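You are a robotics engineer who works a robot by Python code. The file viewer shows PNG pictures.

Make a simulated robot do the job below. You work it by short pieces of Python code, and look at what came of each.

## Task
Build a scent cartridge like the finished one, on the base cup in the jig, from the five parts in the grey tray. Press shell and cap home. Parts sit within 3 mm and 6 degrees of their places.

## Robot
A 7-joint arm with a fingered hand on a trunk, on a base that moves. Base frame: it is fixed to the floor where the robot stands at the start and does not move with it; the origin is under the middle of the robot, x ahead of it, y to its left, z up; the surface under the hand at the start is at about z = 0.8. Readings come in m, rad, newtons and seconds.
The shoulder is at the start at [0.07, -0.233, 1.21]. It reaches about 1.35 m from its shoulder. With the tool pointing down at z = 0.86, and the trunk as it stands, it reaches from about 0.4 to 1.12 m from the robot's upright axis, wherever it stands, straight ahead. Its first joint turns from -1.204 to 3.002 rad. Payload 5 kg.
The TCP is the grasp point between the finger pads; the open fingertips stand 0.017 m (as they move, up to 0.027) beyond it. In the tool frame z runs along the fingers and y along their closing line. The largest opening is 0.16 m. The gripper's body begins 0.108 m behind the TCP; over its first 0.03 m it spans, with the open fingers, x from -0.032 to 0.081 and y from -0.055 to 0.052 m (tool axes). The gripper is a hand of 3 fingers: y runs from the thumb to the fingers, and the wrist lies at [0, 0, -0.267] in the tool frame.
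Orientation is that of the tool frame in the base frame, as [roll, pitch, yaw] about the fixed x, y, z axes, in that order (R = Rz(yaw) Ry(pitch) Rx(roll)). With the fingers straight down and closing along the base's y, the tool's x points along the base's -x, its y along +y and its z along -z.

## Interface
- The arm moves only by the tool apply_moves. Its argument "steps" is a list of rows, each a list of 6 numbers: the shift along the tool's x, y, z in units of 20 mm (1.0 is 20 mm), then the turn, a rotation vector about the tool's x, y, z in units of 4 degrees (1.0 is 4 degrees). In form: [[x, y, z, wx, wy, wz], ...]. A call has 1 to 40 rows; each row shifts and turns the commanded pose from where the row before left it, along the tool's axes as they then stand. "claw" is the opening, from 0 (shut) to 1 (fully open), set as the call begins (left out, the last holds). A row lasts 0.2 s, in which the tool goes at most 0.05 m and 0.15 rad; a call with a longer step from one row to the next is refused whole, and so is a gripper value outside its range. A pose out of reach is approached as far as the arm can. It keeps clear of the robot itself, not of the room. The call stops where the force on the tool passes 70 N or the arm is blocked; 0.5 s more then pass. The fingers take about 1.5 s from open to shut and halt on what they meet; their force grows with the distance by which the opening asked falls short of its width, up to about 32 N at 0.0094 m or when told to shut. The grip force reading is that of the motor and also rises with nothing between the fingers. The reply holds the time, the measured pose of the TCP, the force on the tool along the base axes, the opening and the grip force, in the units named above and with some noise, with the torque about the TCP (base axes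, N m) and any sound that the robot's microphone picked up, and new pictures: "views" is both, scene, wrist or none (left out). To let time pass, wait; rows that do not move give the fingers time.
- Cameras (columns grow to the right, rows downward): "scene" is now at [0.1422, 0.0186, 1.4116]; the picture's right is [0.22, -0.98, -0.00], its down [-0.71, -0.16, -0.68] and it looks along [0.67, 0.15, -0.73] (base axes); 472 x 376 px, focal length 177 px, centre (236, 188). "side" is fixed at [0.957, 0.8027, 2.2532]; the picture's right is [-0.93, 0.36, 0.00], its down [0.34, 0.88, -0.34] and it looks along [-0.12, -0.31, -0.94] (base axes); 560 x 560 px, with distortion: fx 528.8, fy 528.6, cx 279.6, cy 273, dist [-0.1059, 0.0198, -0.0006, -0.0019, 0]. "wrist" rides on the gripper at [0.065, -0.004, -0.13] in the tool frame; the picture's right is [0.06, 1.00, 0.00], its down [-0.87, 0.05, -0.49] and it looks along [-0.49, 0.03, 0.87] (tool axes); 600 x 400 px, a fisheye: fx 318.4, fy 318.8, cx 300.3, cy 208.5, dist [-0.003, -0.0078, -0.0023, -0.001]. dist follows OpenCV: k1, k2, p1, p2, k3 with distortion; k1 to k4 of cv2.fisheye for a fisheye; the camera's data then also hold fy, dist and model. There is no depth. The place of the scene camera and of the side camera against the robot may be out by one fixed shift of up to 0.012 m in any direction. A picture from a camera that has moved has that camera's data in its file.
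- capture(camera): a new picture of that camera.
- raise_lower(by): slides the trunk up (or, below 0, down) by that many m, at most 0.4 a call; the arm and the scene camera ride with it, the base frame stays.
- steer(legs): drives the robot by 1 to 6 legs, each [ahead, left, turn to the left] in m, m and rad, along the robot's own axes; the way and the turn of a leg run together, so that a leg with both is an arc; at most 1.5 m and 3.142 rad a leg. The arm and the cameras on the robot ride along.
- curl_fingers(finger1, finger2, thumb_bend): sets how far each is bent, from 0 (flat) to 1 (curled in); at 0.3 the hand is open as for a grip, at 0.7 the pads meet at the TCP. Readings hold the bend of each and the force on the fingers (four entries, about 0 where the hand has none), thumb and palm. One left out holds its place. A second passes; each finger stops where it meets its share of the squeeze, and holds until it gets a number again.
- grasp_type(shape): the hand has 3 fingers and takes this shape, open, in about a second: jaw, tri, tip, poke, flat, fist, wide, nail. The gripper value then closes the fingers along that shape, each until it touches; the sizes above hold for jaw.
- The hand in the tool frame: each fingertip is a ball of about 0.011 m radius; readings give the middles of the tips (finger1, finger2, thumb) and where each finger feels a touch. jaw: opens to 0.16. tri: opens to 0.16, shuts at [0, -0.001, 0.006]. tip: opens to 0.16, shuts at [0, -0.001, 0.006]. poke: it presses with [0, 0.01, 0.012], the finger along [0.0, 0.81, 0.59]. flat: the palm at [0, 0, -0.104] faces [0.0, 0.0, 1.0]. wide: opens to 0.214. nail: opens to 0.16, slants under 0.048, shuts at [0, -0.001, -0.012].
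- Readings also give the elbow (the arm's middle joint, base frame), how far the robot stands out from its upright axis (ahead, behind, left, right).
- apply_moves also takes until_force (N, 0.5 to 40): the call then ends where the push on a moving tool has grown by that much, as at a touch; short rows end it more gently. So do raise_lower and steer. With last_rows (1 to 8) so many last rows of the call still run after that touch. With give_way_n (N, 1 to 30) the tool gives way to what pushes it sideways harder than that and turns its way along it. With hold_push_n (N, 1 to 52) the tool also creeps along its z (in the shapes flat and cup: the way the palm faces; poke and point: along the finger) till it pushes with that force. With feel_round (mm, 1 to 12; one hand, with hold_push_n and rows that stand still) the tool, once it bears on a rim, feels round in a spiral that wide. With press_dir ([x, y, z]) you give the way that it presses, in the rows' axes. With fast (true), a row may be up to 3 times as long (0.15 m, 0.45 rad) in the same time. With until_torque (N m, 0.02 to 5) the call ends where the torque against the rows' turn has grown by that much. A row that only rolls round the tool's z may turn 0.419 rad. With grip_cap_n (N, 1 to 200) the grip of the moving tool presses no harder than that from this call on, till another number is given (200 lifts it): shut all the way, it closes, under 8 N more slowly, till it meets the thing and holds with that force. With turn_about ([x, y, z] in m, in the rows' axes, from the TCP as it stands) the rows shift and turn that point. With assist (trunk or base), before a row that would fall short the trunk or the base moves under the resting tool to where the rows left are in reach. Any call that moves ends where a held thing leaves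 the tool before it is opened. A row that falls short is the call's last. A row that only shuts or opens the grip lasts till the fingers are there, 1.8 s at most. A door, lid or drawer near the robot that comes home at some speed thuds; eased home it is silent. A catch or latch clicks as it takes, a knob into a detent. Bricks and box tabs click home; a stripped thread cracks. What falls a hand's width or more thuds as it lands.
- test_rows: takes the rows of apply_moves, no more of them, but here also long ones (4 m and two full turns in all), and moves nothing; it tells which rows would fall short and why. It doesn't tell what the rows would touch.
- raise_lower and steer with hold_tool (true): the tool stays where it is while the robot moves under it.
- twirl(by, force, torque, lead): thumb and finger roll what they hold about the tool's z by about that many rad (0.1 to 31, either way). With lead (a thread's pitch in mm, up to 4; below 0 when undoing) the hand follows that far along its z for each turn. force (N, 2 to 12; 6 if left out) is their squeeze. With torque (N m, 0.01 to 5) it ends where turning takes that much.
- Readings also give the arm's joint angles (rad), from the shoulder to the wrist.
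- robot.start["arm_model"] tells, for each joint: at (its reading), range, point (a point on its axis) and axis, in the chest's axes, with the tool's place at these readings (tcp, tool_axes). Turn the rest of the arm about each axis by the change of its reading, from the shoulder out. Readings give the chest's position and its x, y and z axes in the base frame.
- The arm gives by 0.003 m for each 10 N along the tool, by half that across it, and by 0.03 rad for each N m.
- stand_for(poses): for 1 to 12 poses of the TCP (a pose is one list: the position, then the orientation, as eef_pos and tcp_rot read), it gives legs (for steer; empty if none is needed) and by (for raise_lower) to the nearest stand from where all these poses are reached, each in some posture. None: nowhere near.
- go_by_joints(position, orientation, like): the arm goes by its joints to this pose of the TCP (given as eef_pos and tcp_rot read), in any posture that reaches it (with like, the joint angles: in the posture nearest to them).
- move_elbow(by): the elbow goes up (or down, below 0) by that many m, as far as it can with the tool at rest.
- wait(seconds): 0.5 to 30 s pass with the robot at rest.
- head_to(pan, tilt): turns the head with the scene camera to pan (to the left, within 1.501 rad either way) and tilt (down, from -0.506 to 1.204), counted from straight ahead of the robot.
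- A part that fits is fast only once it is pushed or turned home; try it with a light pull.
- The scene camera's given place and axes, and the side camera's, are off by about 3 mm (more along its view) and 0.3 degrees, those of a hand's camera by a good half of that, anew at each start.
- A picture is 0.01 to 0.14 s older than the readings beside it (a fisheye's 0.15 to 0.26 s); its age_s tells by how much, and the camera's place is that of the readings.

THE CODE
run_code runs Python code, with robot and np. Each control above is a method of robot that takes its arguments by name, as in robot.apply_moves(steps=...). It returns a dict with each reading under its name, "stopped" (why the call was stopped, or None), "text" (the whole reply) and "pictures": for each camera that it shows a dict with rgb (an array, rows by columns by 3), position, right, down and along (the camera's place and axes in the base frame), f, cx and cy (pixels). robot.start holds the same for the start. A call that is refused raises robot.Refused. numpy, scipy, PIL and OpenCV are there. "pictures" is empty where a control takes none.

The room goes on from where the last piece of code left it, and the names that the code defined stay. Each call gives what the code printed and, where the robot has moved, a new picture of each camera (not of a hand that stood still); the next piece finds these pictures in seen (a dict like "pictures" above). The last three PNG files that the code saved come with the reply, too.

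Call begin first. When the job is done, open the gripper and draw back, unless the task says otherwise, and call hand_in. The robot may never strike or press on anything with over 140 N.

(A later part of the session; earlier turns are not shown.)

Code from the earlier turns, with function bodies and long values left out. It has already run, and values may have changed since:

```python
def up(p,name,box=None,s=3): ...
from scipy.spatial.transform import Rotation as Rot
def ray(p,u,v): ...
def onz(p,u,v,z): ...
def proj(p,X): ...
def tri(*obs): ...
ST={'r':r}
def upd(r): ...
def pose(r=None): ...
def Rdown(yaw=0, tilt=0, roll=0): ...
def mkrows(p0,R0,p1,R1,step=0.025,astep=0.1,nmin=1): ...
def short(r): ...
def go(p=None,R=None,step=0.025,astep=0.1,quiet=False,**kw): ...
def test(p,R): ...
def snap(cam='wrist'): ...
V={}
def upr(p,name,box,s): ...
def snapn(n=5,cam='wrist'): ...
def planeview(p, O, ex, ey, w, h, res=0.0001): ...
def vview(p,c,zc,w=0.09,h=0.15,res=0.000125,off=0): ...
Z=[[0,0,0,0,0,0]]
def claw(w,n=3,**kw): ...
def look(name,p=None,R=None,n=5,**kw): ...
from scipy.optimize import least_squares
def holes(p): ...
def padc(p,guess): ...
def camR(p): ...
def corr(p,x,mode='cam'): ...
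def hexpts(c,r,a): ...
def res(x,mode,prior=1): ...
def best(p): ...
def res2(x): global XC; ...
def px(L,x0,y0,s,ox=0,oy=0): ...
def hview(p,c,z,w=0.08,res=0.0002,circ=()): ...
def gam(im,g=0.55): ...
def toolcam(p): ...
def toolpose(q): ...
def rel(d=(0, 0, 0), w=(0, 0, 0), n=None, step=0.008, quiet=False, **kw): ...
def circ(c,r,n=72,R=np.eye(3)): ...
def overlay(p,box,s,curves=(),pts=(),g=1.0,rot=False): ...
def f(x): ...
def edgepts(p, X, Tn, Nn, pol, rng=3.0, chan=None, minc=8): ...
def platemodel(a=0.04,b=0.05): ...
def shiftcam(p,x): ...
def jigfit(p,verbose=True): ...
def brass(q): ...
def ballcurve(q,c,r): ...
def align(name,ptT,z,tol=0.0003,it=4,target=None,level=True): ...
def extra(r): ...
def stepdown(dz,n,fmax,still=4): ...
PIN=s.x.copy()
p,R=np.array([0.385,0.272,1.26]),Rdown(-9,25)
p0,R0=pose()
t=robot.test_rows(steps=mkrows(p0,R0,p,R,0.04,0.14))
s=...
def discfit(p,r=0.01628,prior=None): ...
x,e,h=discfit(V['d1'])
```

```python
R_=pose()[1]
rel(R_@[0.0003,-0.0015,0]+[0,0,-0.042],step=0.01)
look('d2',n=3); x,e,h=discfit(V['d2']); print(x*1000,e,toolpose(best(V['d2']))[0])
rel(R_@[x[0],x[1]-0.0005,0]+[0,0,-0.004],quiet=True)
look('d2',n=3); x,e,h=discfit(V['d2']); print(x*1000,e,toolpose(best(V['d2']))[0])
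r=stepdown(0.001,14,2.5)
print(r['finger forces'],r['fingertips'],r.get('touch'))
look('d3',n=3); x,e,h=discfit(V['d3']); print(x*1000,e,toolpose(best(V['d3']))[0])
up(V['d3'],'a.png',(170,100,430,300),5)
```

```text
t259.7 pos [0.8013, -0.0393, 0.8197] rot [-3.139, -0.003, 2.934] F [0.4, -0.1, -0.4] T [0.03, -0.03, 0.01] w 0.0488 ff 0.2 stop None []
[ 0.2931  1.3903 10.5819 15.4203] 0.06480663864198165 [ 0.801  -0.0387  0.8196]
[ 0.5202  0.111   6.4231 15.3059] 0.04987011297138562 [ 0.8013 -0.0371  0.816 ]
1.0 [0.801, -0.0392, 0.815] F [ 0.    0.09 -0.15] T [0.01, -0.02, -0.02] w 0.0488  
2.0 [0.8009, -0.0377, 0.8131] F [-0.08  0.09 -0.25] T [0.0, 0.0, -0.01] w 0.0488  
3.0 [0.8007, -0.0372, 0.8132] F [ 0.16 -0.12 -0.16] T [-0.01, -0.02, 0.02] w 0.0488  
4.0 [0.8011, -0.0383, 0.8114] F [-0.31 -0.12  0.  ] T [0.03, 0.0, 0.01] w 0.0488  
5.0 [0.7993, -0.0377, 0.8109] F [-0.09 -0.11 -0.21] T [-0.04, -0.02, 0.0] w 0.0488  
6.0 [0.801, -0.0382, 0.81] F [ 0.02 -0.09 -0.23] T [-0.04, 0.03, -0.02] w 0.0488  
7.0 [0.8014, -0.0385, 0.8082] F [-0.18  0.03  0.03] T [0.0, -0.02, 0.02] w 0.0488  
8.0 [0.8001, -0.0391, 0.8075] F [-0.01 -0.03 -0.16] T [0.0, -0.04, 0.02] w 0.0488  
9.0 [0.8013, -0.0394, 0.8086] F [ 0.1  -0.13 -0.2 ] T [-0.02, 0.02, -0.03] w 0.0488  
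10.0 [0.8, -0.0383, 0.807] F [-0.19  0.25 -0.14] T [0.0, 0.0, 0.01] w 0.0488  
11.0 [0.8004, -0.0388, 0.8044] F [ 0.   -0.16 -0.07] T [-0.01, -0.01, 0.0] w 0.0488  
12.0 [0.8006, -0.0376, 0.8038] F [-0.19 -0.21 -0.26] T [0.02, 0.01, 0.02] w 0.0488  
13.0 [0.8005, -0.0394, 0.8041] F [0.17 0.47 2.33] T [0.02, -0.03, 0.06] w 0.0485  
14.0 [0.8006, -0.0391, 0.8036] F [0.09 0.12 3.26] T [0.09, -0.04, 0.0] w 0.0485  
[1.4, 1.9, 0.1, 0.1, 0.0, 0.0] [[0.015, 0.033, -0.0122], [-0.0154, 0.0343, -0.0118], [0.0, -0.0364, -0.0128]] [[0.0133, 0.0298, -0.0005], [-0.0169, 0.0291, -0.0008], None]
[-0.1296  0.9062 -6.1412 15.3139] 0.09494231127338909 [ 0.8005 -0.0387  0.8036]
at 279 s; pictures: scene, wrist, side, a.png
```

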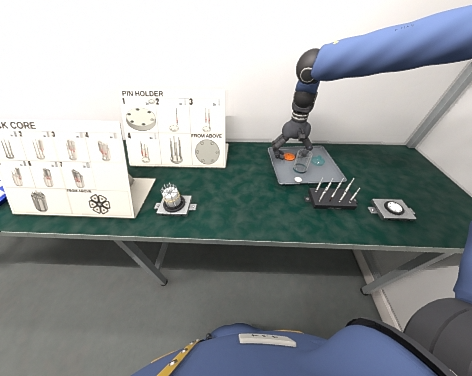

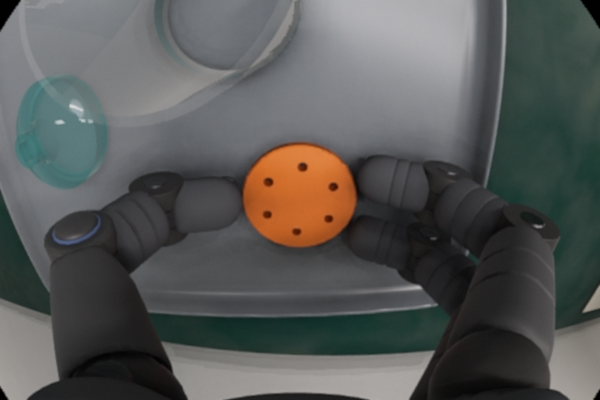

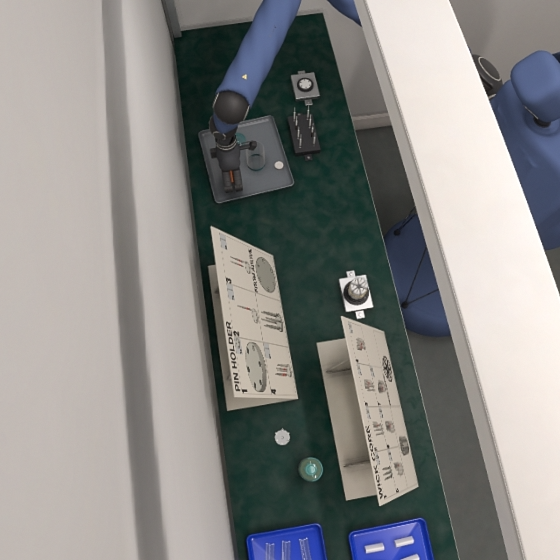

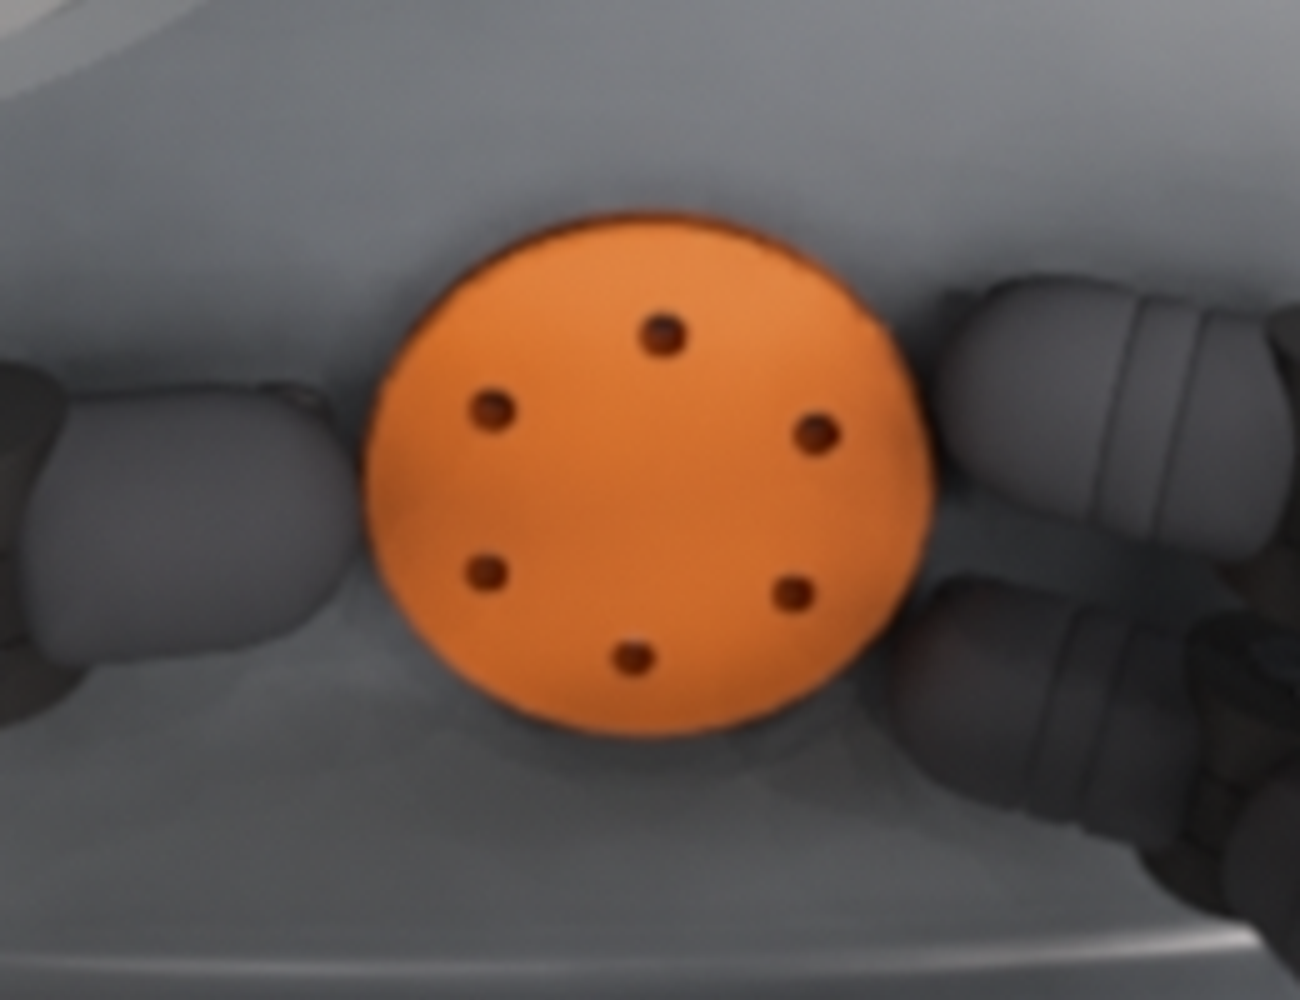

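```python
r=upd(robot.apply_moves(steps=Z*6,claw=0,grip_cap_n=5,hold_push_n=3)); print(r['text'])
look('d4',n=3); x,e,h=discfit(V['d4']); print(x*1000,e,toolpose(best(V['d4']))[0])
up(V['d4'],'a.png',(170,100,430,300),5)
```

```text
time_s: 280.5
eef_pos: [0.8008, -0.0391, 0.8038]
tcp_rot: [-3.14, -0.003, 2.936]
force: [-0.5, 0.5, 4.4]
mean force: [-0.39, -0.29, 3.05]
ft_torque: [0.0, 0.0, 0.01]
width: 0.0413
finger_force: 5.3
shape: nail
bend: [0.64, 0.64, 0.5]
finger forces: [2.9, 3.9, 0.0, 0.1, 5.3, 0.0]
fingertips: [[0.0149, 0.0315, -0.0116], [-0.0152, 0.0317, -0.0122], [-0.0003, -0.0327, -0.0128]]
touch: [[0.0106, 0.0248, -0.0028], [-0.0119, 0.0248, -0.0036], [0.0008, -0.0245, -0.0071]]
joint angles: [2.154, 0.773, -2.274, 1.812, -1.213, 0.325, 1.147]
elbow: [0.4697, -0.2857, 1.2937]
joints allow a turn about the tool's z of: [1.92, -4.189]
trunk travel left (down, up): [-0.47, 0.47]
robot x, y, heading: [0.0431, 0.3201, -0.01]
stands out: [0.824, 0.28, 0.28, 0.712]
chest position: [0.0472, 0.3185, 1.0802]
chest axes: [[0.9999, -0.0117, -0.0041], [0.0117, 0.9999, 0.0044], [0.0041, -0.0044, 1.0]]
head pan, tilt: [-0.148, 0.798]
[ 0.0088  1.8703 -6.3725 17.6392] 0.05496008768899087 [ 0.8005 -0.0385  0.804 ]
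at 282 s; pictures: scene, wrist, side, a.png
```

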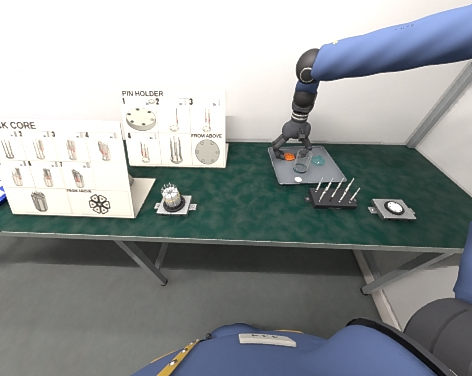

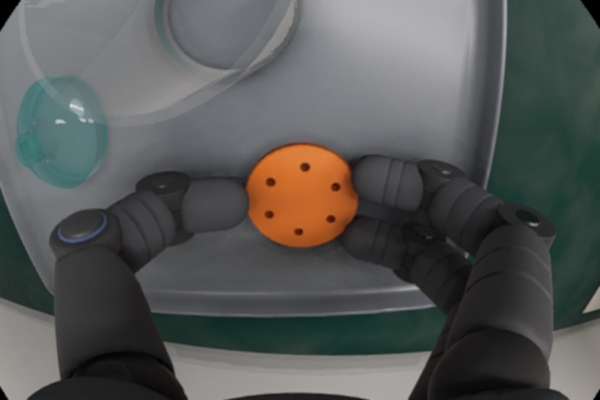

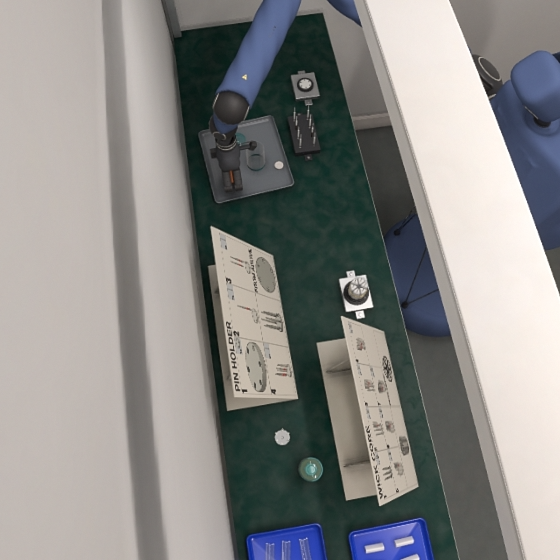

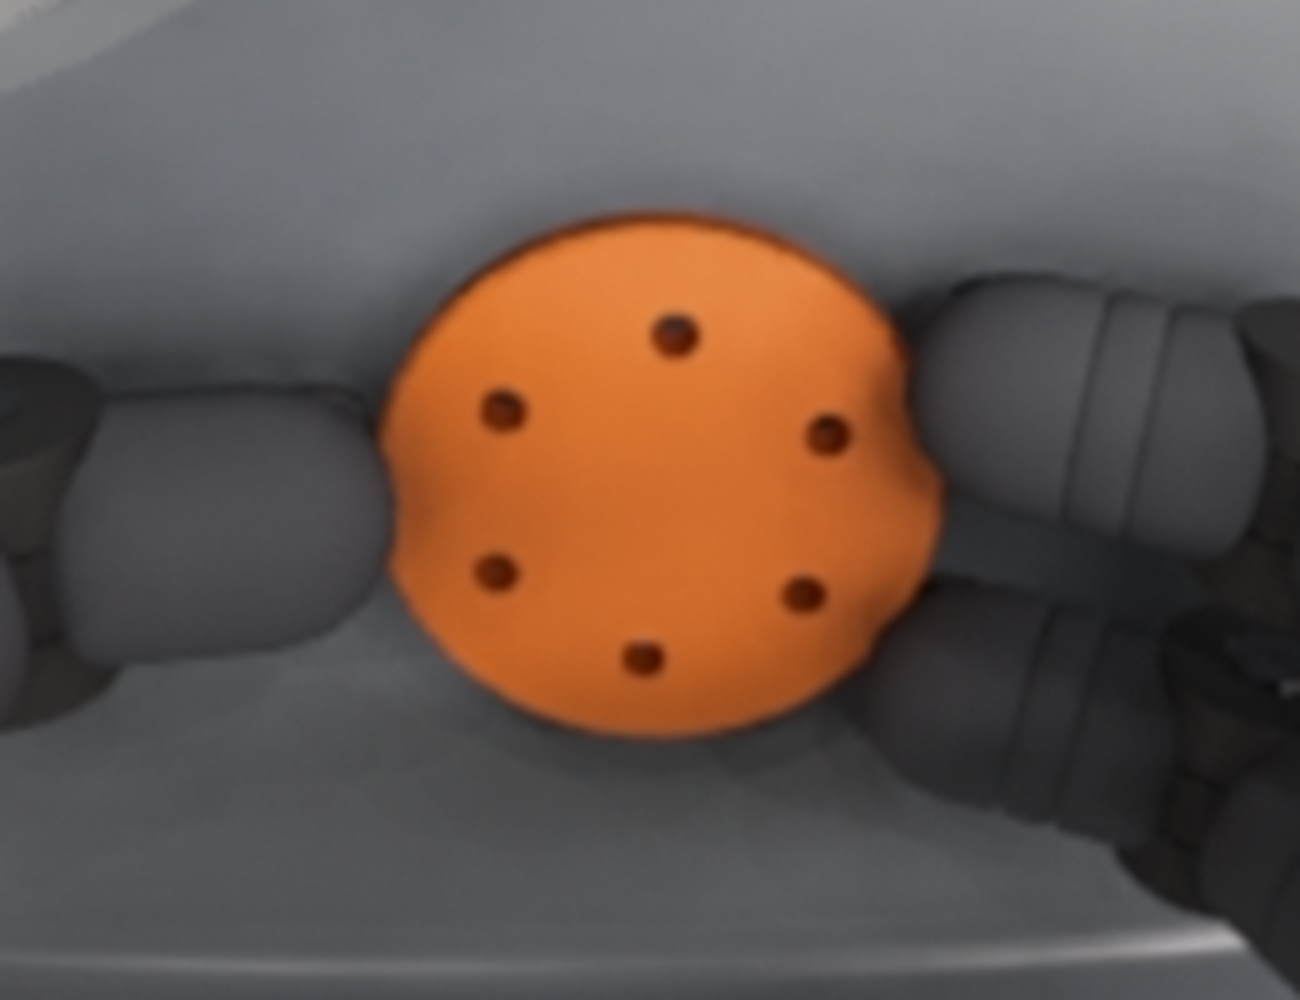

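```python
def discfit6(p,r=0.01628):
    x,e,h=discfit(p,r); T=toolcam(p)
    s=least_squares(lambda y:(proj(T,y[:3]+hexpts([0,0,0],r,y[3])@Rot.from_rotvec([y[4],y[5],0]).as_matrix().T)-h).ravel(),np.r_[x,0,0],x_scale=0.001)
    return s.x,np.sqrt(np.mean(s.fun**2))
for k in ['d3','d4']: x,e=discfit6(V[k]); print(k,x*1000,e)
rel([0,0,0.008],step=0.002)
for i in range(2):
    look('d5',n=4); x,e=discfit6(V['d5']); print(x*1000,e,ST['r']['width'],ST['r']['finger forces'],ST['r'].get('touch'))
up(V['d5'],'a.png',(170,100,430,300),5)
```

```text
d3 [ -0.3022   0.9197  -5.8032  16.1683   2.9439 -12.2009] 0.04880848703668532
d4 [-0.0457  1.8751 -6.2659 17.82    0.4911 -3.8035] 0.048849008166575704
t282.7 pos [0.8002, -0.0388, 0.8102] rot [-3.14, -0.003, 2.936] F [0.3, 0.1, 0.8] T [-0.02, -0.01, -0.02] w 0.0411 ff 4.6 stop None []
[  0.1556   1.6633  -4.9759  30.2691 -27.5786  -5.2476] 0.05737700536306223 0.0411 [1.7, 2.1, 0.1, 0.0, 3.7, 0.0] [[0.0094, 0.0249, -0.0043], [-0.0107, 0.0249, -0.0041], [0.0006, -0.0238, -0.0047]]
[  0.1049   1.671   -4.8781  29.8084 -28.8508  -5.9696] 0.043339422859632035 0.0411 [1.7, 2.0, 0.1, 0.1, 3.7, 0.0] [[0.0102, 0.0253, -0.0037], [-0.0111, 0.0247, -0.0044], [0.0012, -0.0245, -0.0036]]
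at 285 s; pictures: scene, wrist, side, a.png
```

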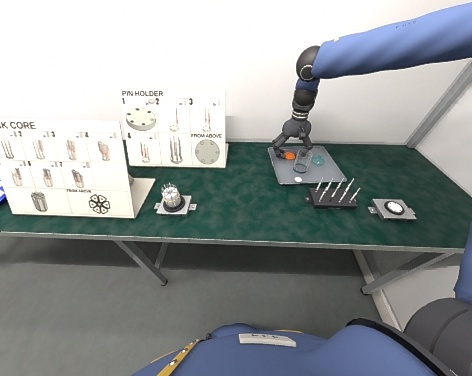

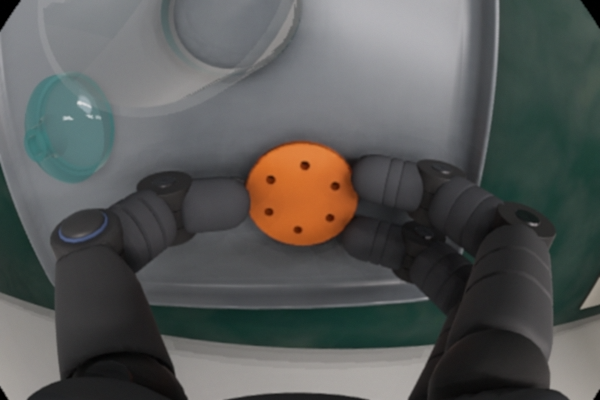

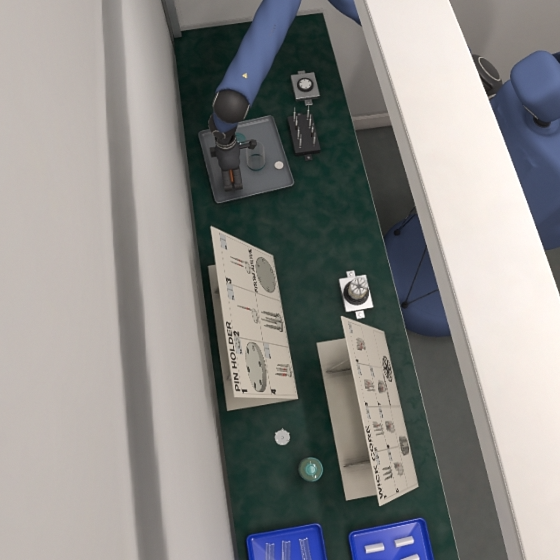

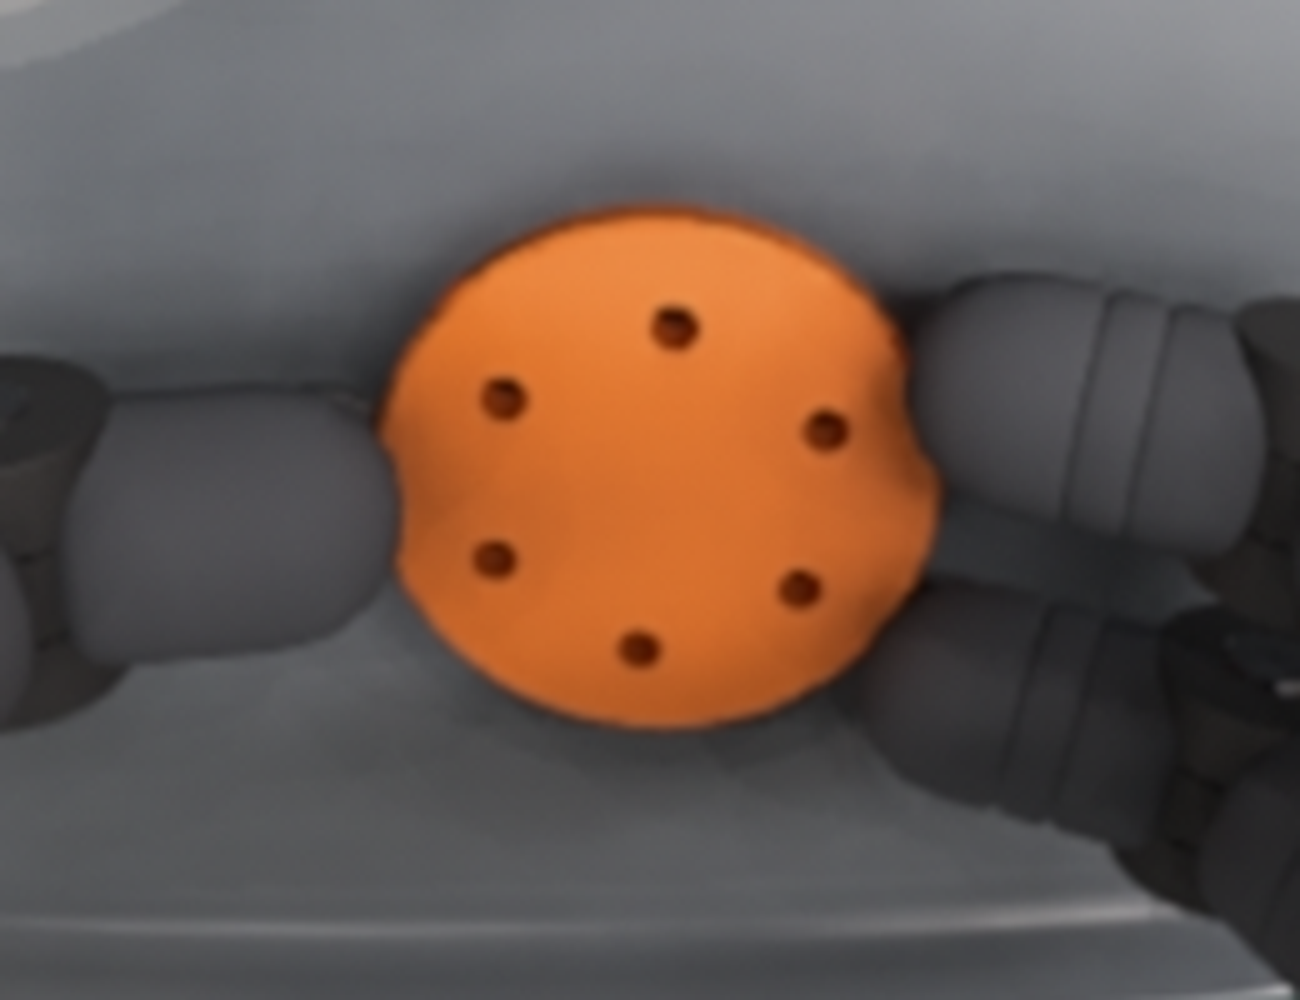

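```python
upd(robot.wait(seconds=6))
look('d5',n=4); x,e=discfit6(V['d5']); print(x*1000,e,ST['r']['width'],ST['r']['finger forces'],ST['r'].get('touch'))
if x[2]<-0.0042:
    rel([0,0,0.04],step=0.008)
    look('d5',n=4); x,e=discfit6(V['d5']); print(x*1000,e,ST['r']['width'],ST['r']['finger forces'],ST['r'].get('touch'))
```

```text
[  0.1547   1.6668  -4.9688  30.0776 -28.0418  -5.4537] 0.0558868700705991 0.0411 [1.7, 2.0, 0.0, 0.1, 3.7, 0.0] [[0.0097, 0.0245, -0.004], [-0.0107, 0.0246, -0.0036], [0.0007, -0.0248, -0.0032]]
t293.4 pos [0.8008, -0.0389, 0.8511] rot [-3.14, -0.003, 2.936] F [0.8, 0.1, -0.1] T [-0.02, 0.0, -0.01] w 0.0411 ff 5.0 stop None []
[  0.1429   1.6564  -5.0866  30.3294 -30.4703   1.5114] 0.04868736843852779 0.0411 [1.8, 1.9, 0.0, 0.0, 3.6, 0.0] [[0.0103, 0.0252, -0.0034], [-0.0107, 0.0252, -0.0041], [0.0004, -0.0242, -0.0044]]
at 294 s; pictures: scene, wrist, side
```

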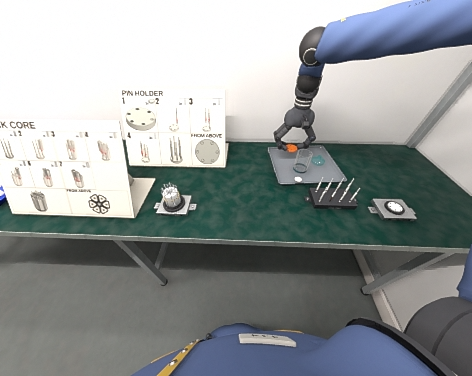

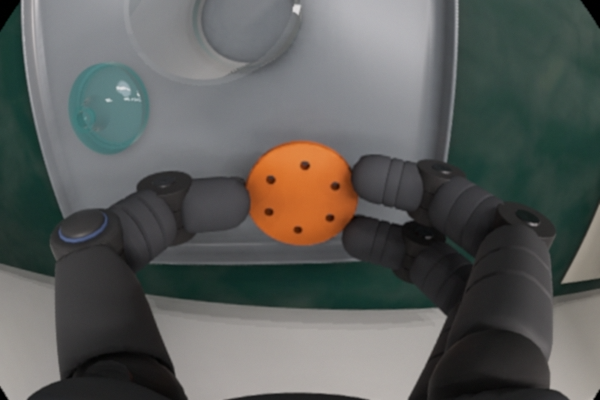

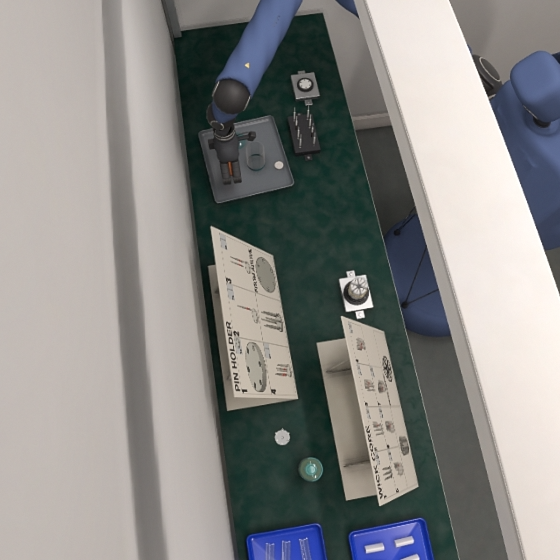

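```python
def Rdisc(x): return Rot.from_rotvec([x[4],x[5],0]).as_matrix()@Rot.from_euler('z',x[3]).as_matrix()
PA=-12.3
Rt=Rdown(PA)@Rdisc(x).T
rel([0,0,0.075],step=0.01)
go([0.63,0.18,0.93],Rdown(-12,0),step=0.015)
go([0.598,0.40,0.93],Rt,step=0.015)
look('e1',np.array([PIN[0],PIN[1],0.93])-Rt@x[:3],Rt,step=0.01)
def discstate(name,n=4,show=True):
    p=look(name,n=n); x,e=discfit6(p); q=jigfit(p,verbose=show); tp_,R_=toolpose(q)
    c=tp_+R_@x[:3]; Rd=R_@Rdisc(x); w=Rot.from_matrix(Rdown(PA)@Rd.T).as_rotvec()
    cb=c+Rd[:,2]*0.005
    print('in hand',x*1000,'| bottom-pin mm',(cb-PIN[:3])*1000,'rot needed deg',np.degrees(w),'F',ST['r']['mean force'])
    return q,x,cb,w
q,x,cb,w=discstate('e1')
overlay(q,(180,60,420,280),5,g=0.8,pts=[(hexpts(PIN[:3],PIN[3],PIN[4]),'red'),(platemodel()[0],'blue')]).save('a.png')
```

```text
t296.3 pos [0.8007, -0.0379, 0.9259] rot [-3.14, -0.001, 2.936] F [0.7, 0.3, 0.3] T [0.0, 0.02, 0.03] w 0.0411 ff 4.6 stop None []
t300.5 pos [0.6303, 0.1795, 0.9282] rot [-3.138, -0.001, 2.936] F [0.8, -0.3, 0.2] T [0.03, 0.02, 0.02] w 0.0410 ff 5.1 stop None
t304.0 pos [0.5997, 0.3993, 0.9324] rot [-3.119, 0.004, 2.949] F [-0.8, -0.4, 0.1] T [0.01, -0.01, 0.0] w 0.0410 ff 4.4 stop None
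t305.6 pos [0.597, 0.4548, 0.9237] rot [-3.113, 0.004, 2.958] F [0.3, -0.2, 0.1] T [0.0, 0.01, -0.01] w 0.0410 ff 4.7 stop None
Traceback (most recent call last):
  File "code50", line 10, in discstate
    p=look(name,n=n); x,e=discfit6(p); q=jigfit(p,verbose=show); tp_,R_=toolpose(q)
                          ~~~~~~~~^^^
  File "code48", line 3, in discfit6
    x,e,h=discfit(p,r); T=toolcam(p)
          ~~~~~~~^^^^^
  File "code45", line 9, in discfit
    s=least_squares(lambda x:(proj(T,hexpts(x[:3],r,x[3]))-h).ravel(),[c[0],c[1],0,a[o][0]],x_scale=0.001)
  File "code45", line 9, in <lambda>
    s=least_squares(lambda x:(proj(T,hexpts(x[:3],r,x[3]))-h).ravel(),[c[0],c[1],0,a[o][0]],x_scale=0.001)
                              ~~~~~~~~~~~~~~~~~~~~~~~~~~~~^~
ValueError: operands could not be broadcast together with shapes (6,2) (5,2)
at 308 s; pictures: scene, wrist, side
```

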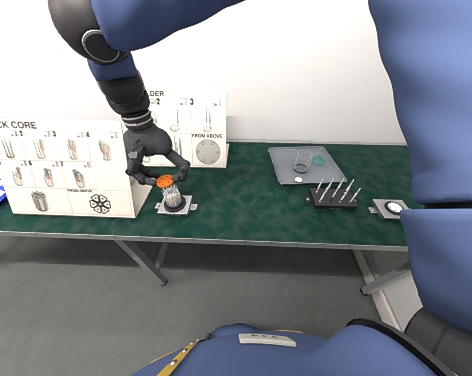

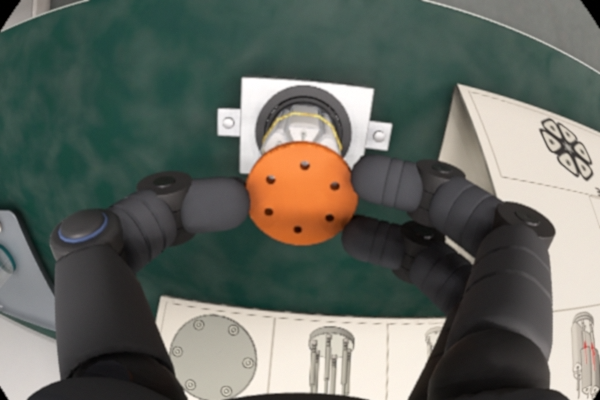

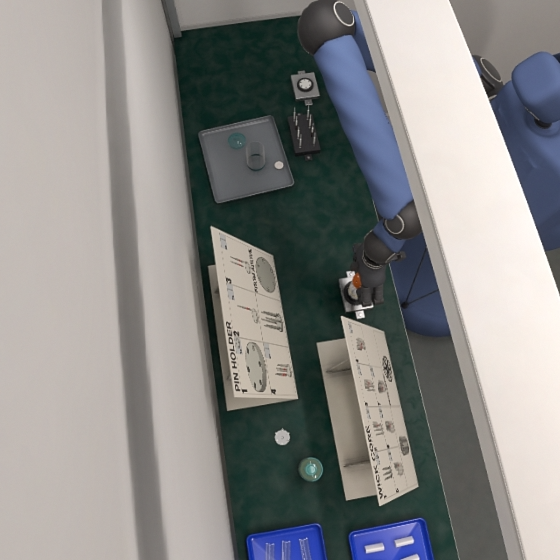

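```python
DX=x.copy()
def discfit7(p,x0,r=0.01628):
    T=toolcam(p); t=np.linspace(0,2*np.pi,20,endpoint=False); N=np.stack([np.cos(t),np.sin(t),0*t],1); Tn=np.stack([-np.sin(t),np.cos(t),0*t],1)
    H=np.repeat(hexpts([0,0,0],r,0),20,0); N=np.tile(N,(6,1)); Tn=np.tile(Tn,(6,1))
    y=np.r_[x0[:6],0.002]
    mod=lambda y:y[:3]+(H+y[6]*N)@Rdisc(y).T
    for it in range(3):
        e,n,ok=edgepts(T,mod(y),Tn@Rdisc(y).T,N@Rdisc(y).T,1,rng=2.0,chan=[1,0,-1],minc=10)
        s=least_squares(lambda y:((proj(T,mod(y)[ok])-e[ok])*n[ok]).sum(1),y,x_scale=0.001,loss='soft_l1',f_scale=0.2); y=s.x
    return y,np.sqrt(np.mean(s.fun**2)),ok.sum()
for k,g in [('d3',[0,0.0009,-0.006,0.016,0,0]),('d5',DX),('e1',DX)]:
    y,e,n=discfit7(V[k],g); print(k,y*1000,e,n)
def discstate(name,n=4,show=False,new=True):
    global DX
    p=look(name,n=n) if new else V[name]; x,e,_=discfit7(p,DX); DX=x; q=jigfit(p,verbose=show); tp_,R_=toolpose(q)
    c=tp_+R_@x[:3]; Rd=R_@Rdisc(x); w=Rot.from_matrix(Rdown(PA)@Rd.T).as_rotvec()
    cb=c+Rd[:,2]*0.005
    print('in hand',(x[:6]*1000).round(1),'| bottom-pin mm',((cb-PIN[:3])*1000).round(2),'rot needed deg',np.degrees(w).round(2),'F',ST['r']['mean force'])
    return q,x,cb,w
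q,x,cb,w=discstate('e1',show=True,new=False)
overlay(q,(180,60,420,280),5,g=0.8,pts=[(hexpts(PIN[:3],PIN[3],PIN[4]),'red'),(platemodel()[0],'blue')]).save('a.png')
```

```text
d3 [-0.4501  0.839  -5.5031 17.127   6.2307 -5.2926  1.9157] 0.1950475455802254 120
d5 [  0.1195   1.5825  -4.917   32.8947 -18.9757  -0.2301   1.8984] 0.19725843393657477 120
e1 [  0.0967   1.4781  -4.7518  31.8379 -22.9625   3.8882   1.8496] 0.297290881081009 120
jigfit n 43 shift mm [-0.1217  0.5796  0.4973] rot mrad [ 0.4506  0.3113 -0.2373] bias -0.21 rms 0.12
in hand [  0.1   1.5  -4.8  31.8 -23.    3.9] | bottom-pin mm [-1.23  1.99 23.72] rot needed deg [ 0.63 -0.3   0.08] F [-0.02, 0.4, -0.21]
at 308 s; pictures: a.png
```

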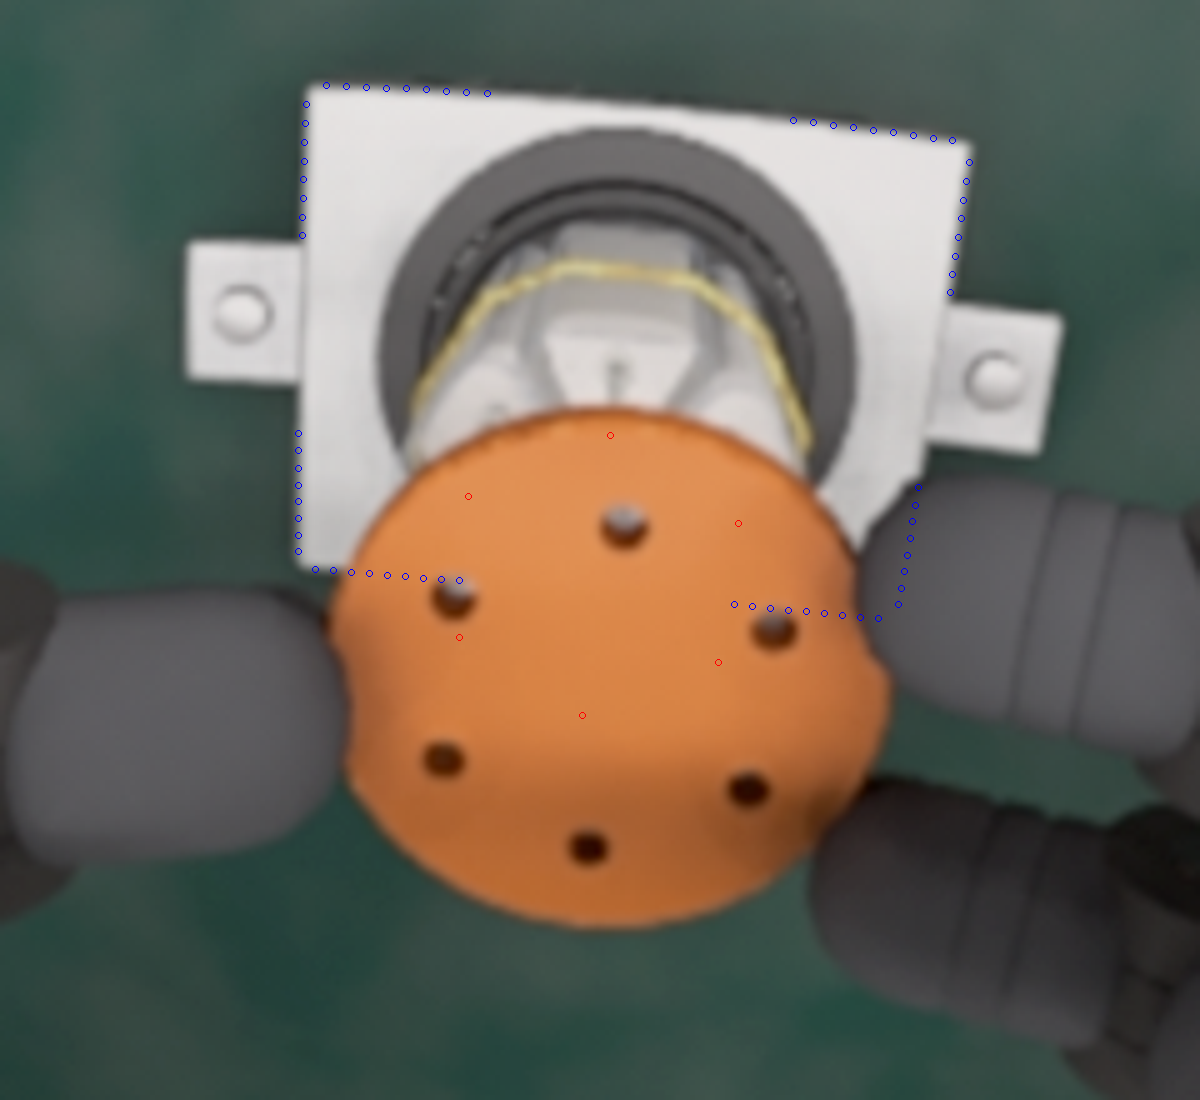

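```python
def discalign(h,it=6,tol=0.0002):
    for i in range(it):
        q,x,cb,w=discstate('e2',n=3)
        d=PIN[:3]+[0,0,h]-cb
        if np.linalg.norm(d[:2])<tol and abs(d[2])<0.0007 and abs(w[2])<0.005: break
        if i==it-1: break
        if np.linalg.norm(w[:2])<0.008: w[:2]=0
        if abs(w[2])<0.003: w[2]=0
        if abs(d[2])<0.0005: d[2]=0
        rel(d,np.degrees(w),quiet=True,step=0.005)
    return q,x,cb,w
q,x,cb,w=discalign(0.008,it=3,tol=0.0005)
q,x,cb,w=discalign(0.0035)
overlay(q,(200,90,400,270),6,g=0.8,pts=[(hexpts(PIN[:3],PIN[3],PIN[4]),'red')]).save('a.png')
```

```text
in hand [  0.1   1.5  -4.7  32.4 -23.9   0.1] | bottom-pin mm [-1.17  1.98 23.62] rot needed deg [ 0.62 -0.07  0.1 ] F [-0.08, -0.36, -0.26]
in hand [  0.1   1.5  -4.8  31.1 -22.5   7.2] | bottom-pin mm [-0.43  0.05  8.77] rot needed deg [ 0.12 -0.44  0.06] F [0.07, 0.08, -0.08]
in hand [  0.1   1.5  -4.7  32.  -21.4   3. ] | bottom-pin mm [-0.17  0.25  7.84] rot needed deg [-0.36  0.27  0.02] F [-0.01, -0.08, -0.19]
in hand [  0.1   1.5  -4.7  32.3 -19.6   2.7] | bottom-pin mm [-0.21  0.27  7.9 ] rot needed deg [-0.25  0.26  0.04] F [-0.37, 0.1, -0.07]
in hand [  0.    1.5  -4.6  31.6 -26.1   5.2] | bottom-pin mm [0.39 0.1  3.89] rot needed deg [-0.6   0.23  0.03] F [0.24, 0.15, -0.09]
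in hand [  0.1   1.5  -4.8  30.6 -24.2   4.5] | bottom-pin mm [0.63 0.05 4.03] rot needed deg [ 0.28 -0.05  0.  ] F [0.09, 0.19, -0.13]
in hand [  0.1   1.5  -4.7  30.7 -23.1   4. ] | bottom-pin mm [-0.36 -0.34  3.17] rot needed deg [ 0.32  0.   -0.02] F [-0.3, 0.2, -0.35]
in hand [  0.1   1.5  -4.7  31.2 -23.4   2.5] | bottom-pin mm [-0.4  -0.44  3.19] rot needed deg [0.26 0.1  0.01] F [0.1, -0.15, 0.03]
in hand [  0.1   1.5  -4.7  30.8 -24.6   3. ] | bottom-pin mm [-0.39 -0.33  3.17] rot needed deg [ 0.25  0.07 -0.02] F [-0.39, 0.21, -0.27]
at 320 s; pictures: scene, wrist, side, a.png
```

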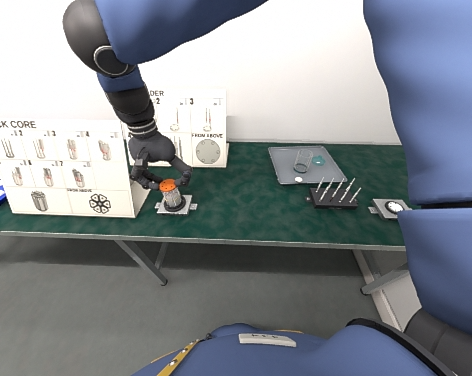

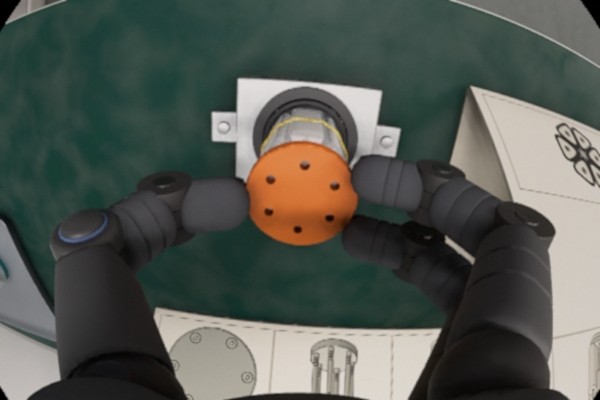

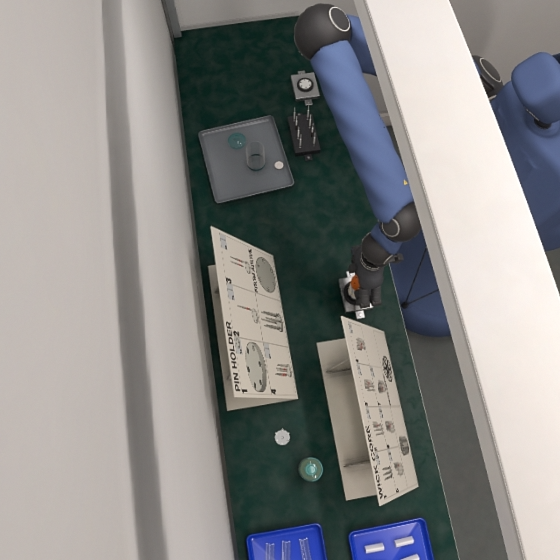

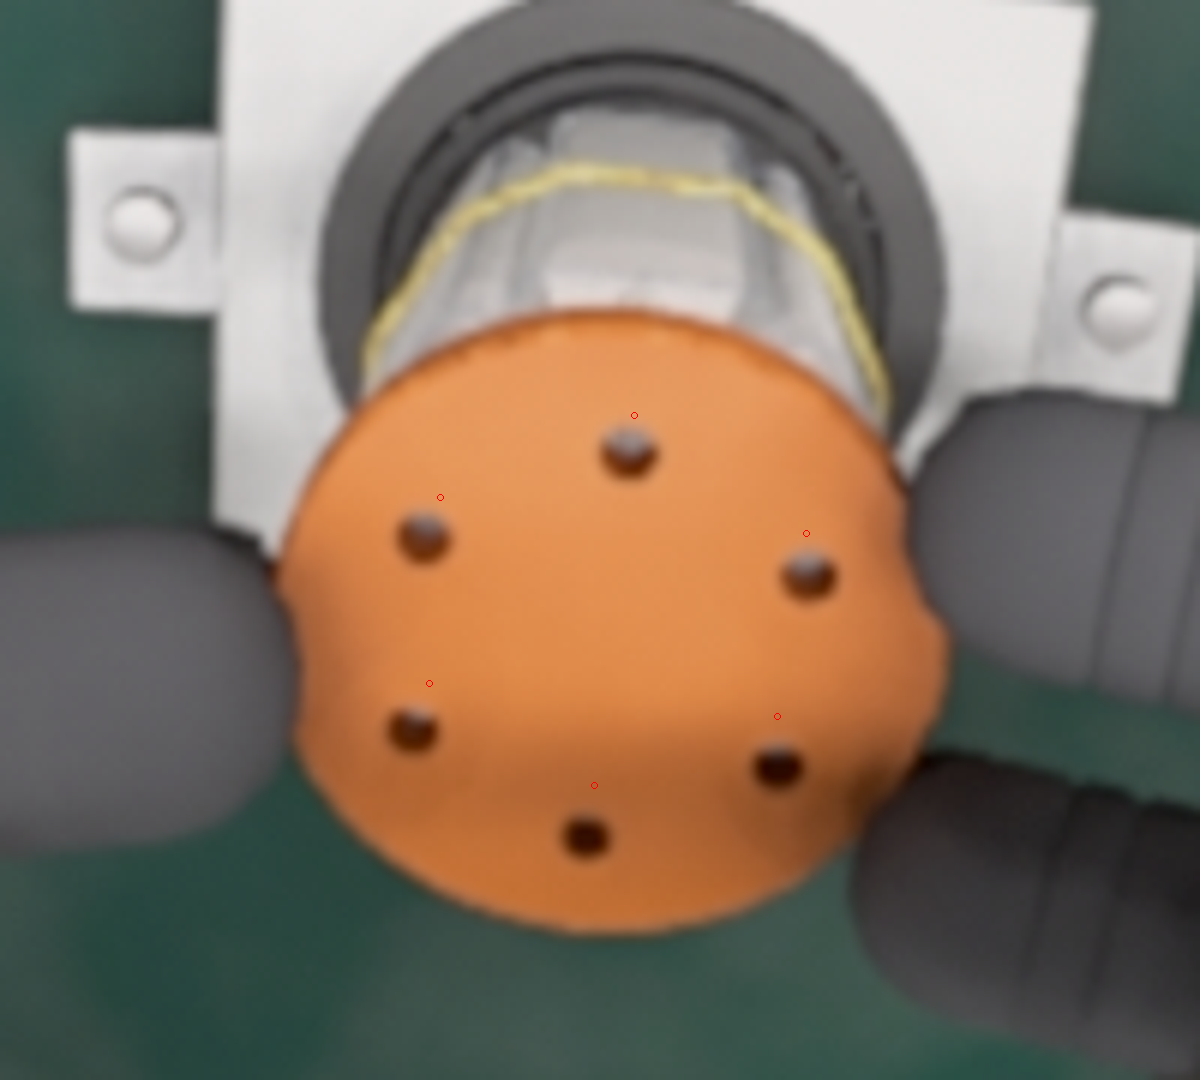

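```python
def discdown(n,dz=0.001,gain=0.6,fmax=1.0):
    d=np.zeros(3)
    for i in range(n):
        rel([d[0],d[1],-dz],quiet=True)
        q,x,cb,w=discstate('e3',n=3); d=(PIN[:3]-cb)*gain
        if ST['r']['mean force'][2]>fmax or extra(ST['r']): print(extra(ST['r'])); break
    return q
q=discdown(5)
overlay(q,(200,90,400,270),6,g=0.8,pts=[(hexpts(PIN[:3],PIN[3],PIN[4]),'red')]).save('a.png')
```

```text
in hand [  0.1   1.5  -4.7  30.2 -27.3   3. ] | bottom-pin mm [-0.24 -0.09  2.37] rot needed deg [ 0.12  0.08 -0.02] F [-0.04, -0.07, -0.54]
in hand [  0.1   1.5  -4.7  30.8 -24.9   3.5] | bottom-pin mm [0.03 0.04 1.  ] rot needed deg [ 0.22 -0.01  0.04] F [-0.24, -0.04, -0.14]
in hand [  0.    1.5  -4.6  31.1 -24.2  -0.7] | bottom-pin mm [0.24 0.16 0.17] rot needed deg [0.27 0.2  0.03] F [-0.08, 0.02, -0.29]
in hand [  0.1   1.5  -4.6  30.8 -30.6   0.8] | bottom-pin mm [ 0.21  0.46 -0.73] rot needed deg [-0.05  0.26  0.01] F [0.11, 0.06, -0.5]
in hand [  0.    1.5  -4.4  29.8 -25.7   1.2] | bottom-pin mm [ 0.29 -0.33 -2.21] rot needed deg [ 0.25  0.2  -0.04] F [-0.1, -0.35, -0.26]
at 327 s; pictures: scene, wrist, side, a.png
```

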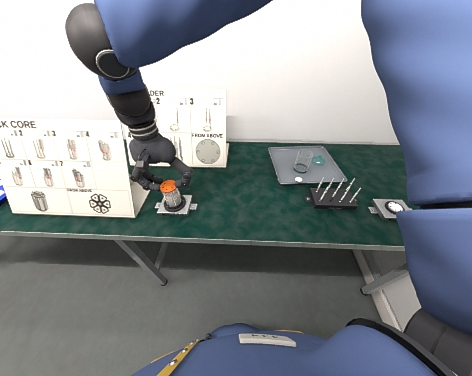

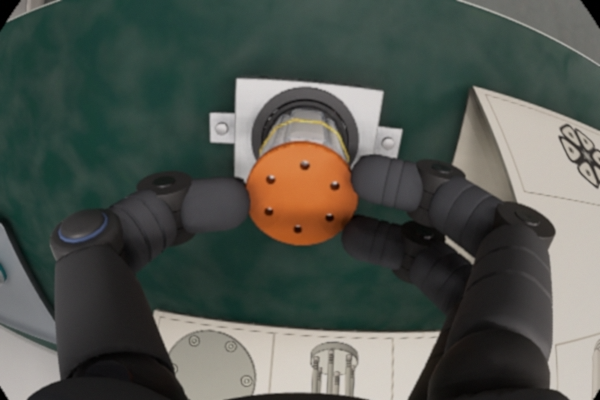

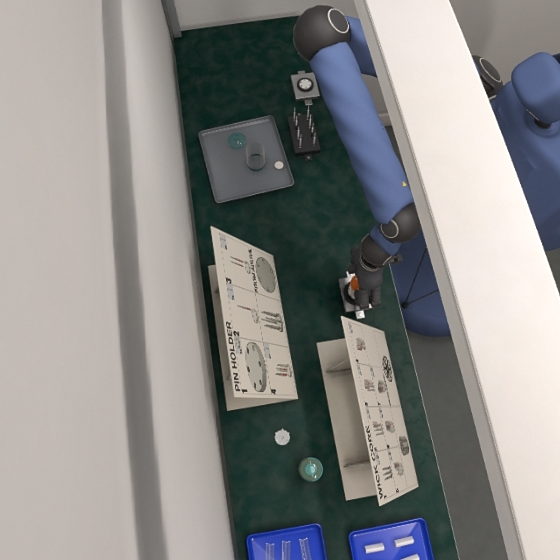

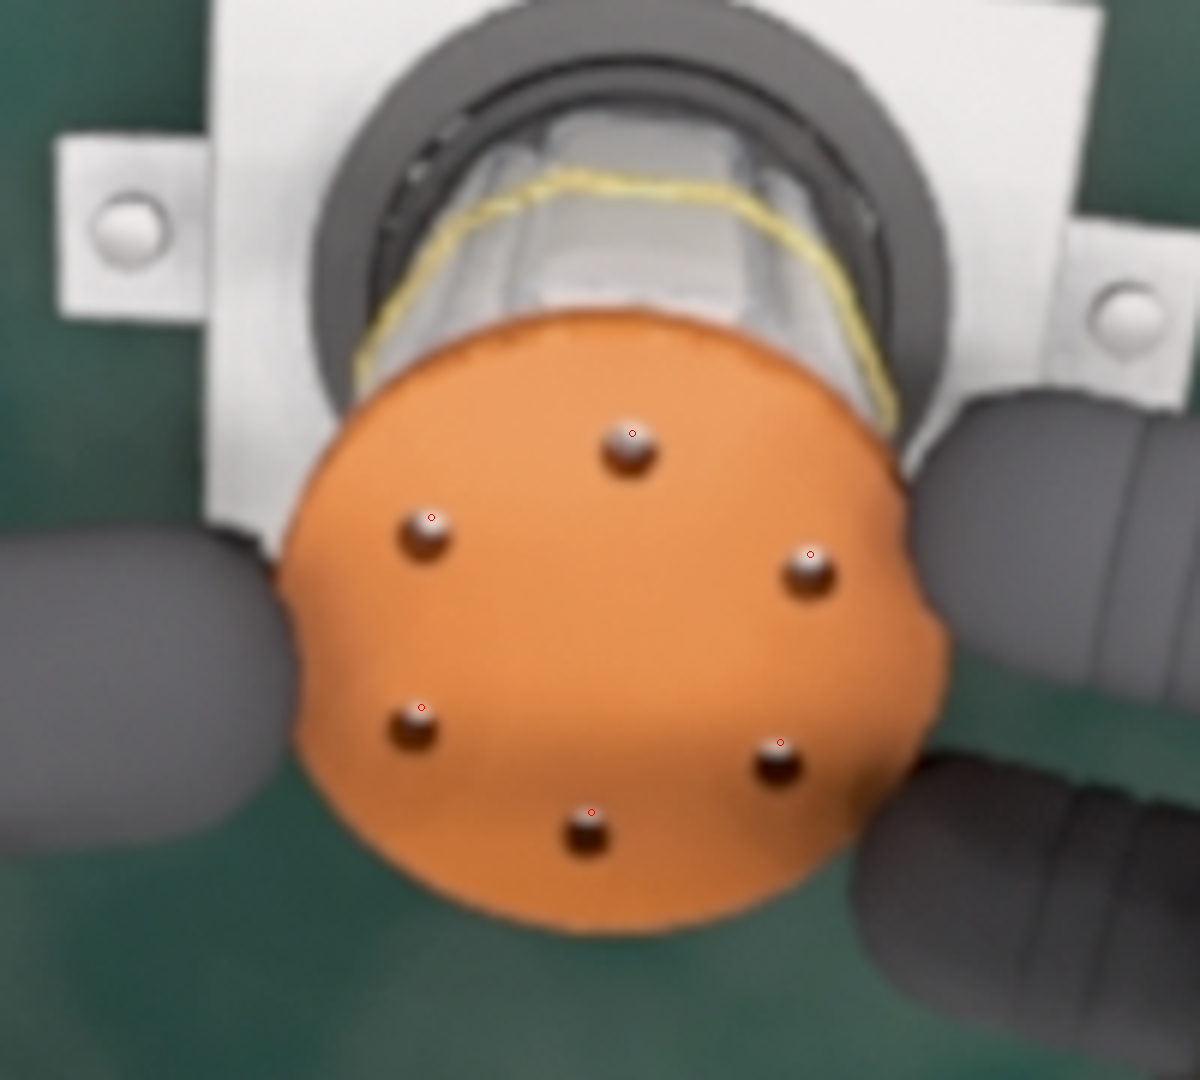

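```python
DX=np.array([0.0001,0.0015,-0.0047,0.031,-0.025,0.003,0.0019]); d=np.array([-0.0002,0.0002,0])
for i in range(14):
    rel([d[0],d[1],-0.0012 if i<6 else -0.0008],quiet=True)
    q=jigfit(look('e4',n=2),verbose=False); tp_,R_=toolpose(q); cb=tp_+R_@DX[:3]-[0,0,0.005]
    print(((cb-PIN[:3])*1000).round(2),ST['r']['mean force'],ST['r']['finger forces'],extra(ST['r']) or '')
    d=(PIN[:3]-cb)*0.5
    if ST['r']['mean force'][2]>0.7: break
overlay(q,(200,90,400,270),6,g=0.8,pts=[(hexpts(PIN[:3],PIN[3],PIN[4]),'red')]).save('a.png')
```

```text
[ 0.47 -0.22 -2.96] [-0.01, -0.06, -0.36] [2.9, 1.9, 0.1, 0.0, 4.7, 0.0] 
[-0.29  0.14 -4.17] [0.09, -0.22, -0.48] [2.9, 2.0, 0.1, 0.0, 4.6, 0.0] 
[-0.3   0.01 -5.23] [0.13, -0.01, 0.1] [3.0, 2.0, 0.1, 0.0, 4.5, 0.0] 
[-0.02 -0.47 -6.5 ] [-0.32, 0.23, -0.51] [1.8, 2.9, 0.0, 0.1, 4.6, 0.0] 
[ 0.01 -0.24 -7.62] [-0.27, -0.15, -0.11] [1.8, 2.9, 0.0, 0.0, 4.7, 0.0] 
[-0.02 -1.06 -8.58] [-0.09, 0.06, -0.42] [1.7, 2.8, 0.1, 0.1, 4.7, 0.0] 
[ 0.22  0.14 -9.28] [-0.1, -0.25, 0.13] [2.2, 2.1, 0.0, 0.0, 4.2, 0.0] 
[-0.56  0.55 -9.89] [0.48, -0.3, 1.73] [2.8, 2.2, 0.0, 0.0, 4.8, 0.0]
at 339 s; pictures: scene, wrist, side, a.png
```

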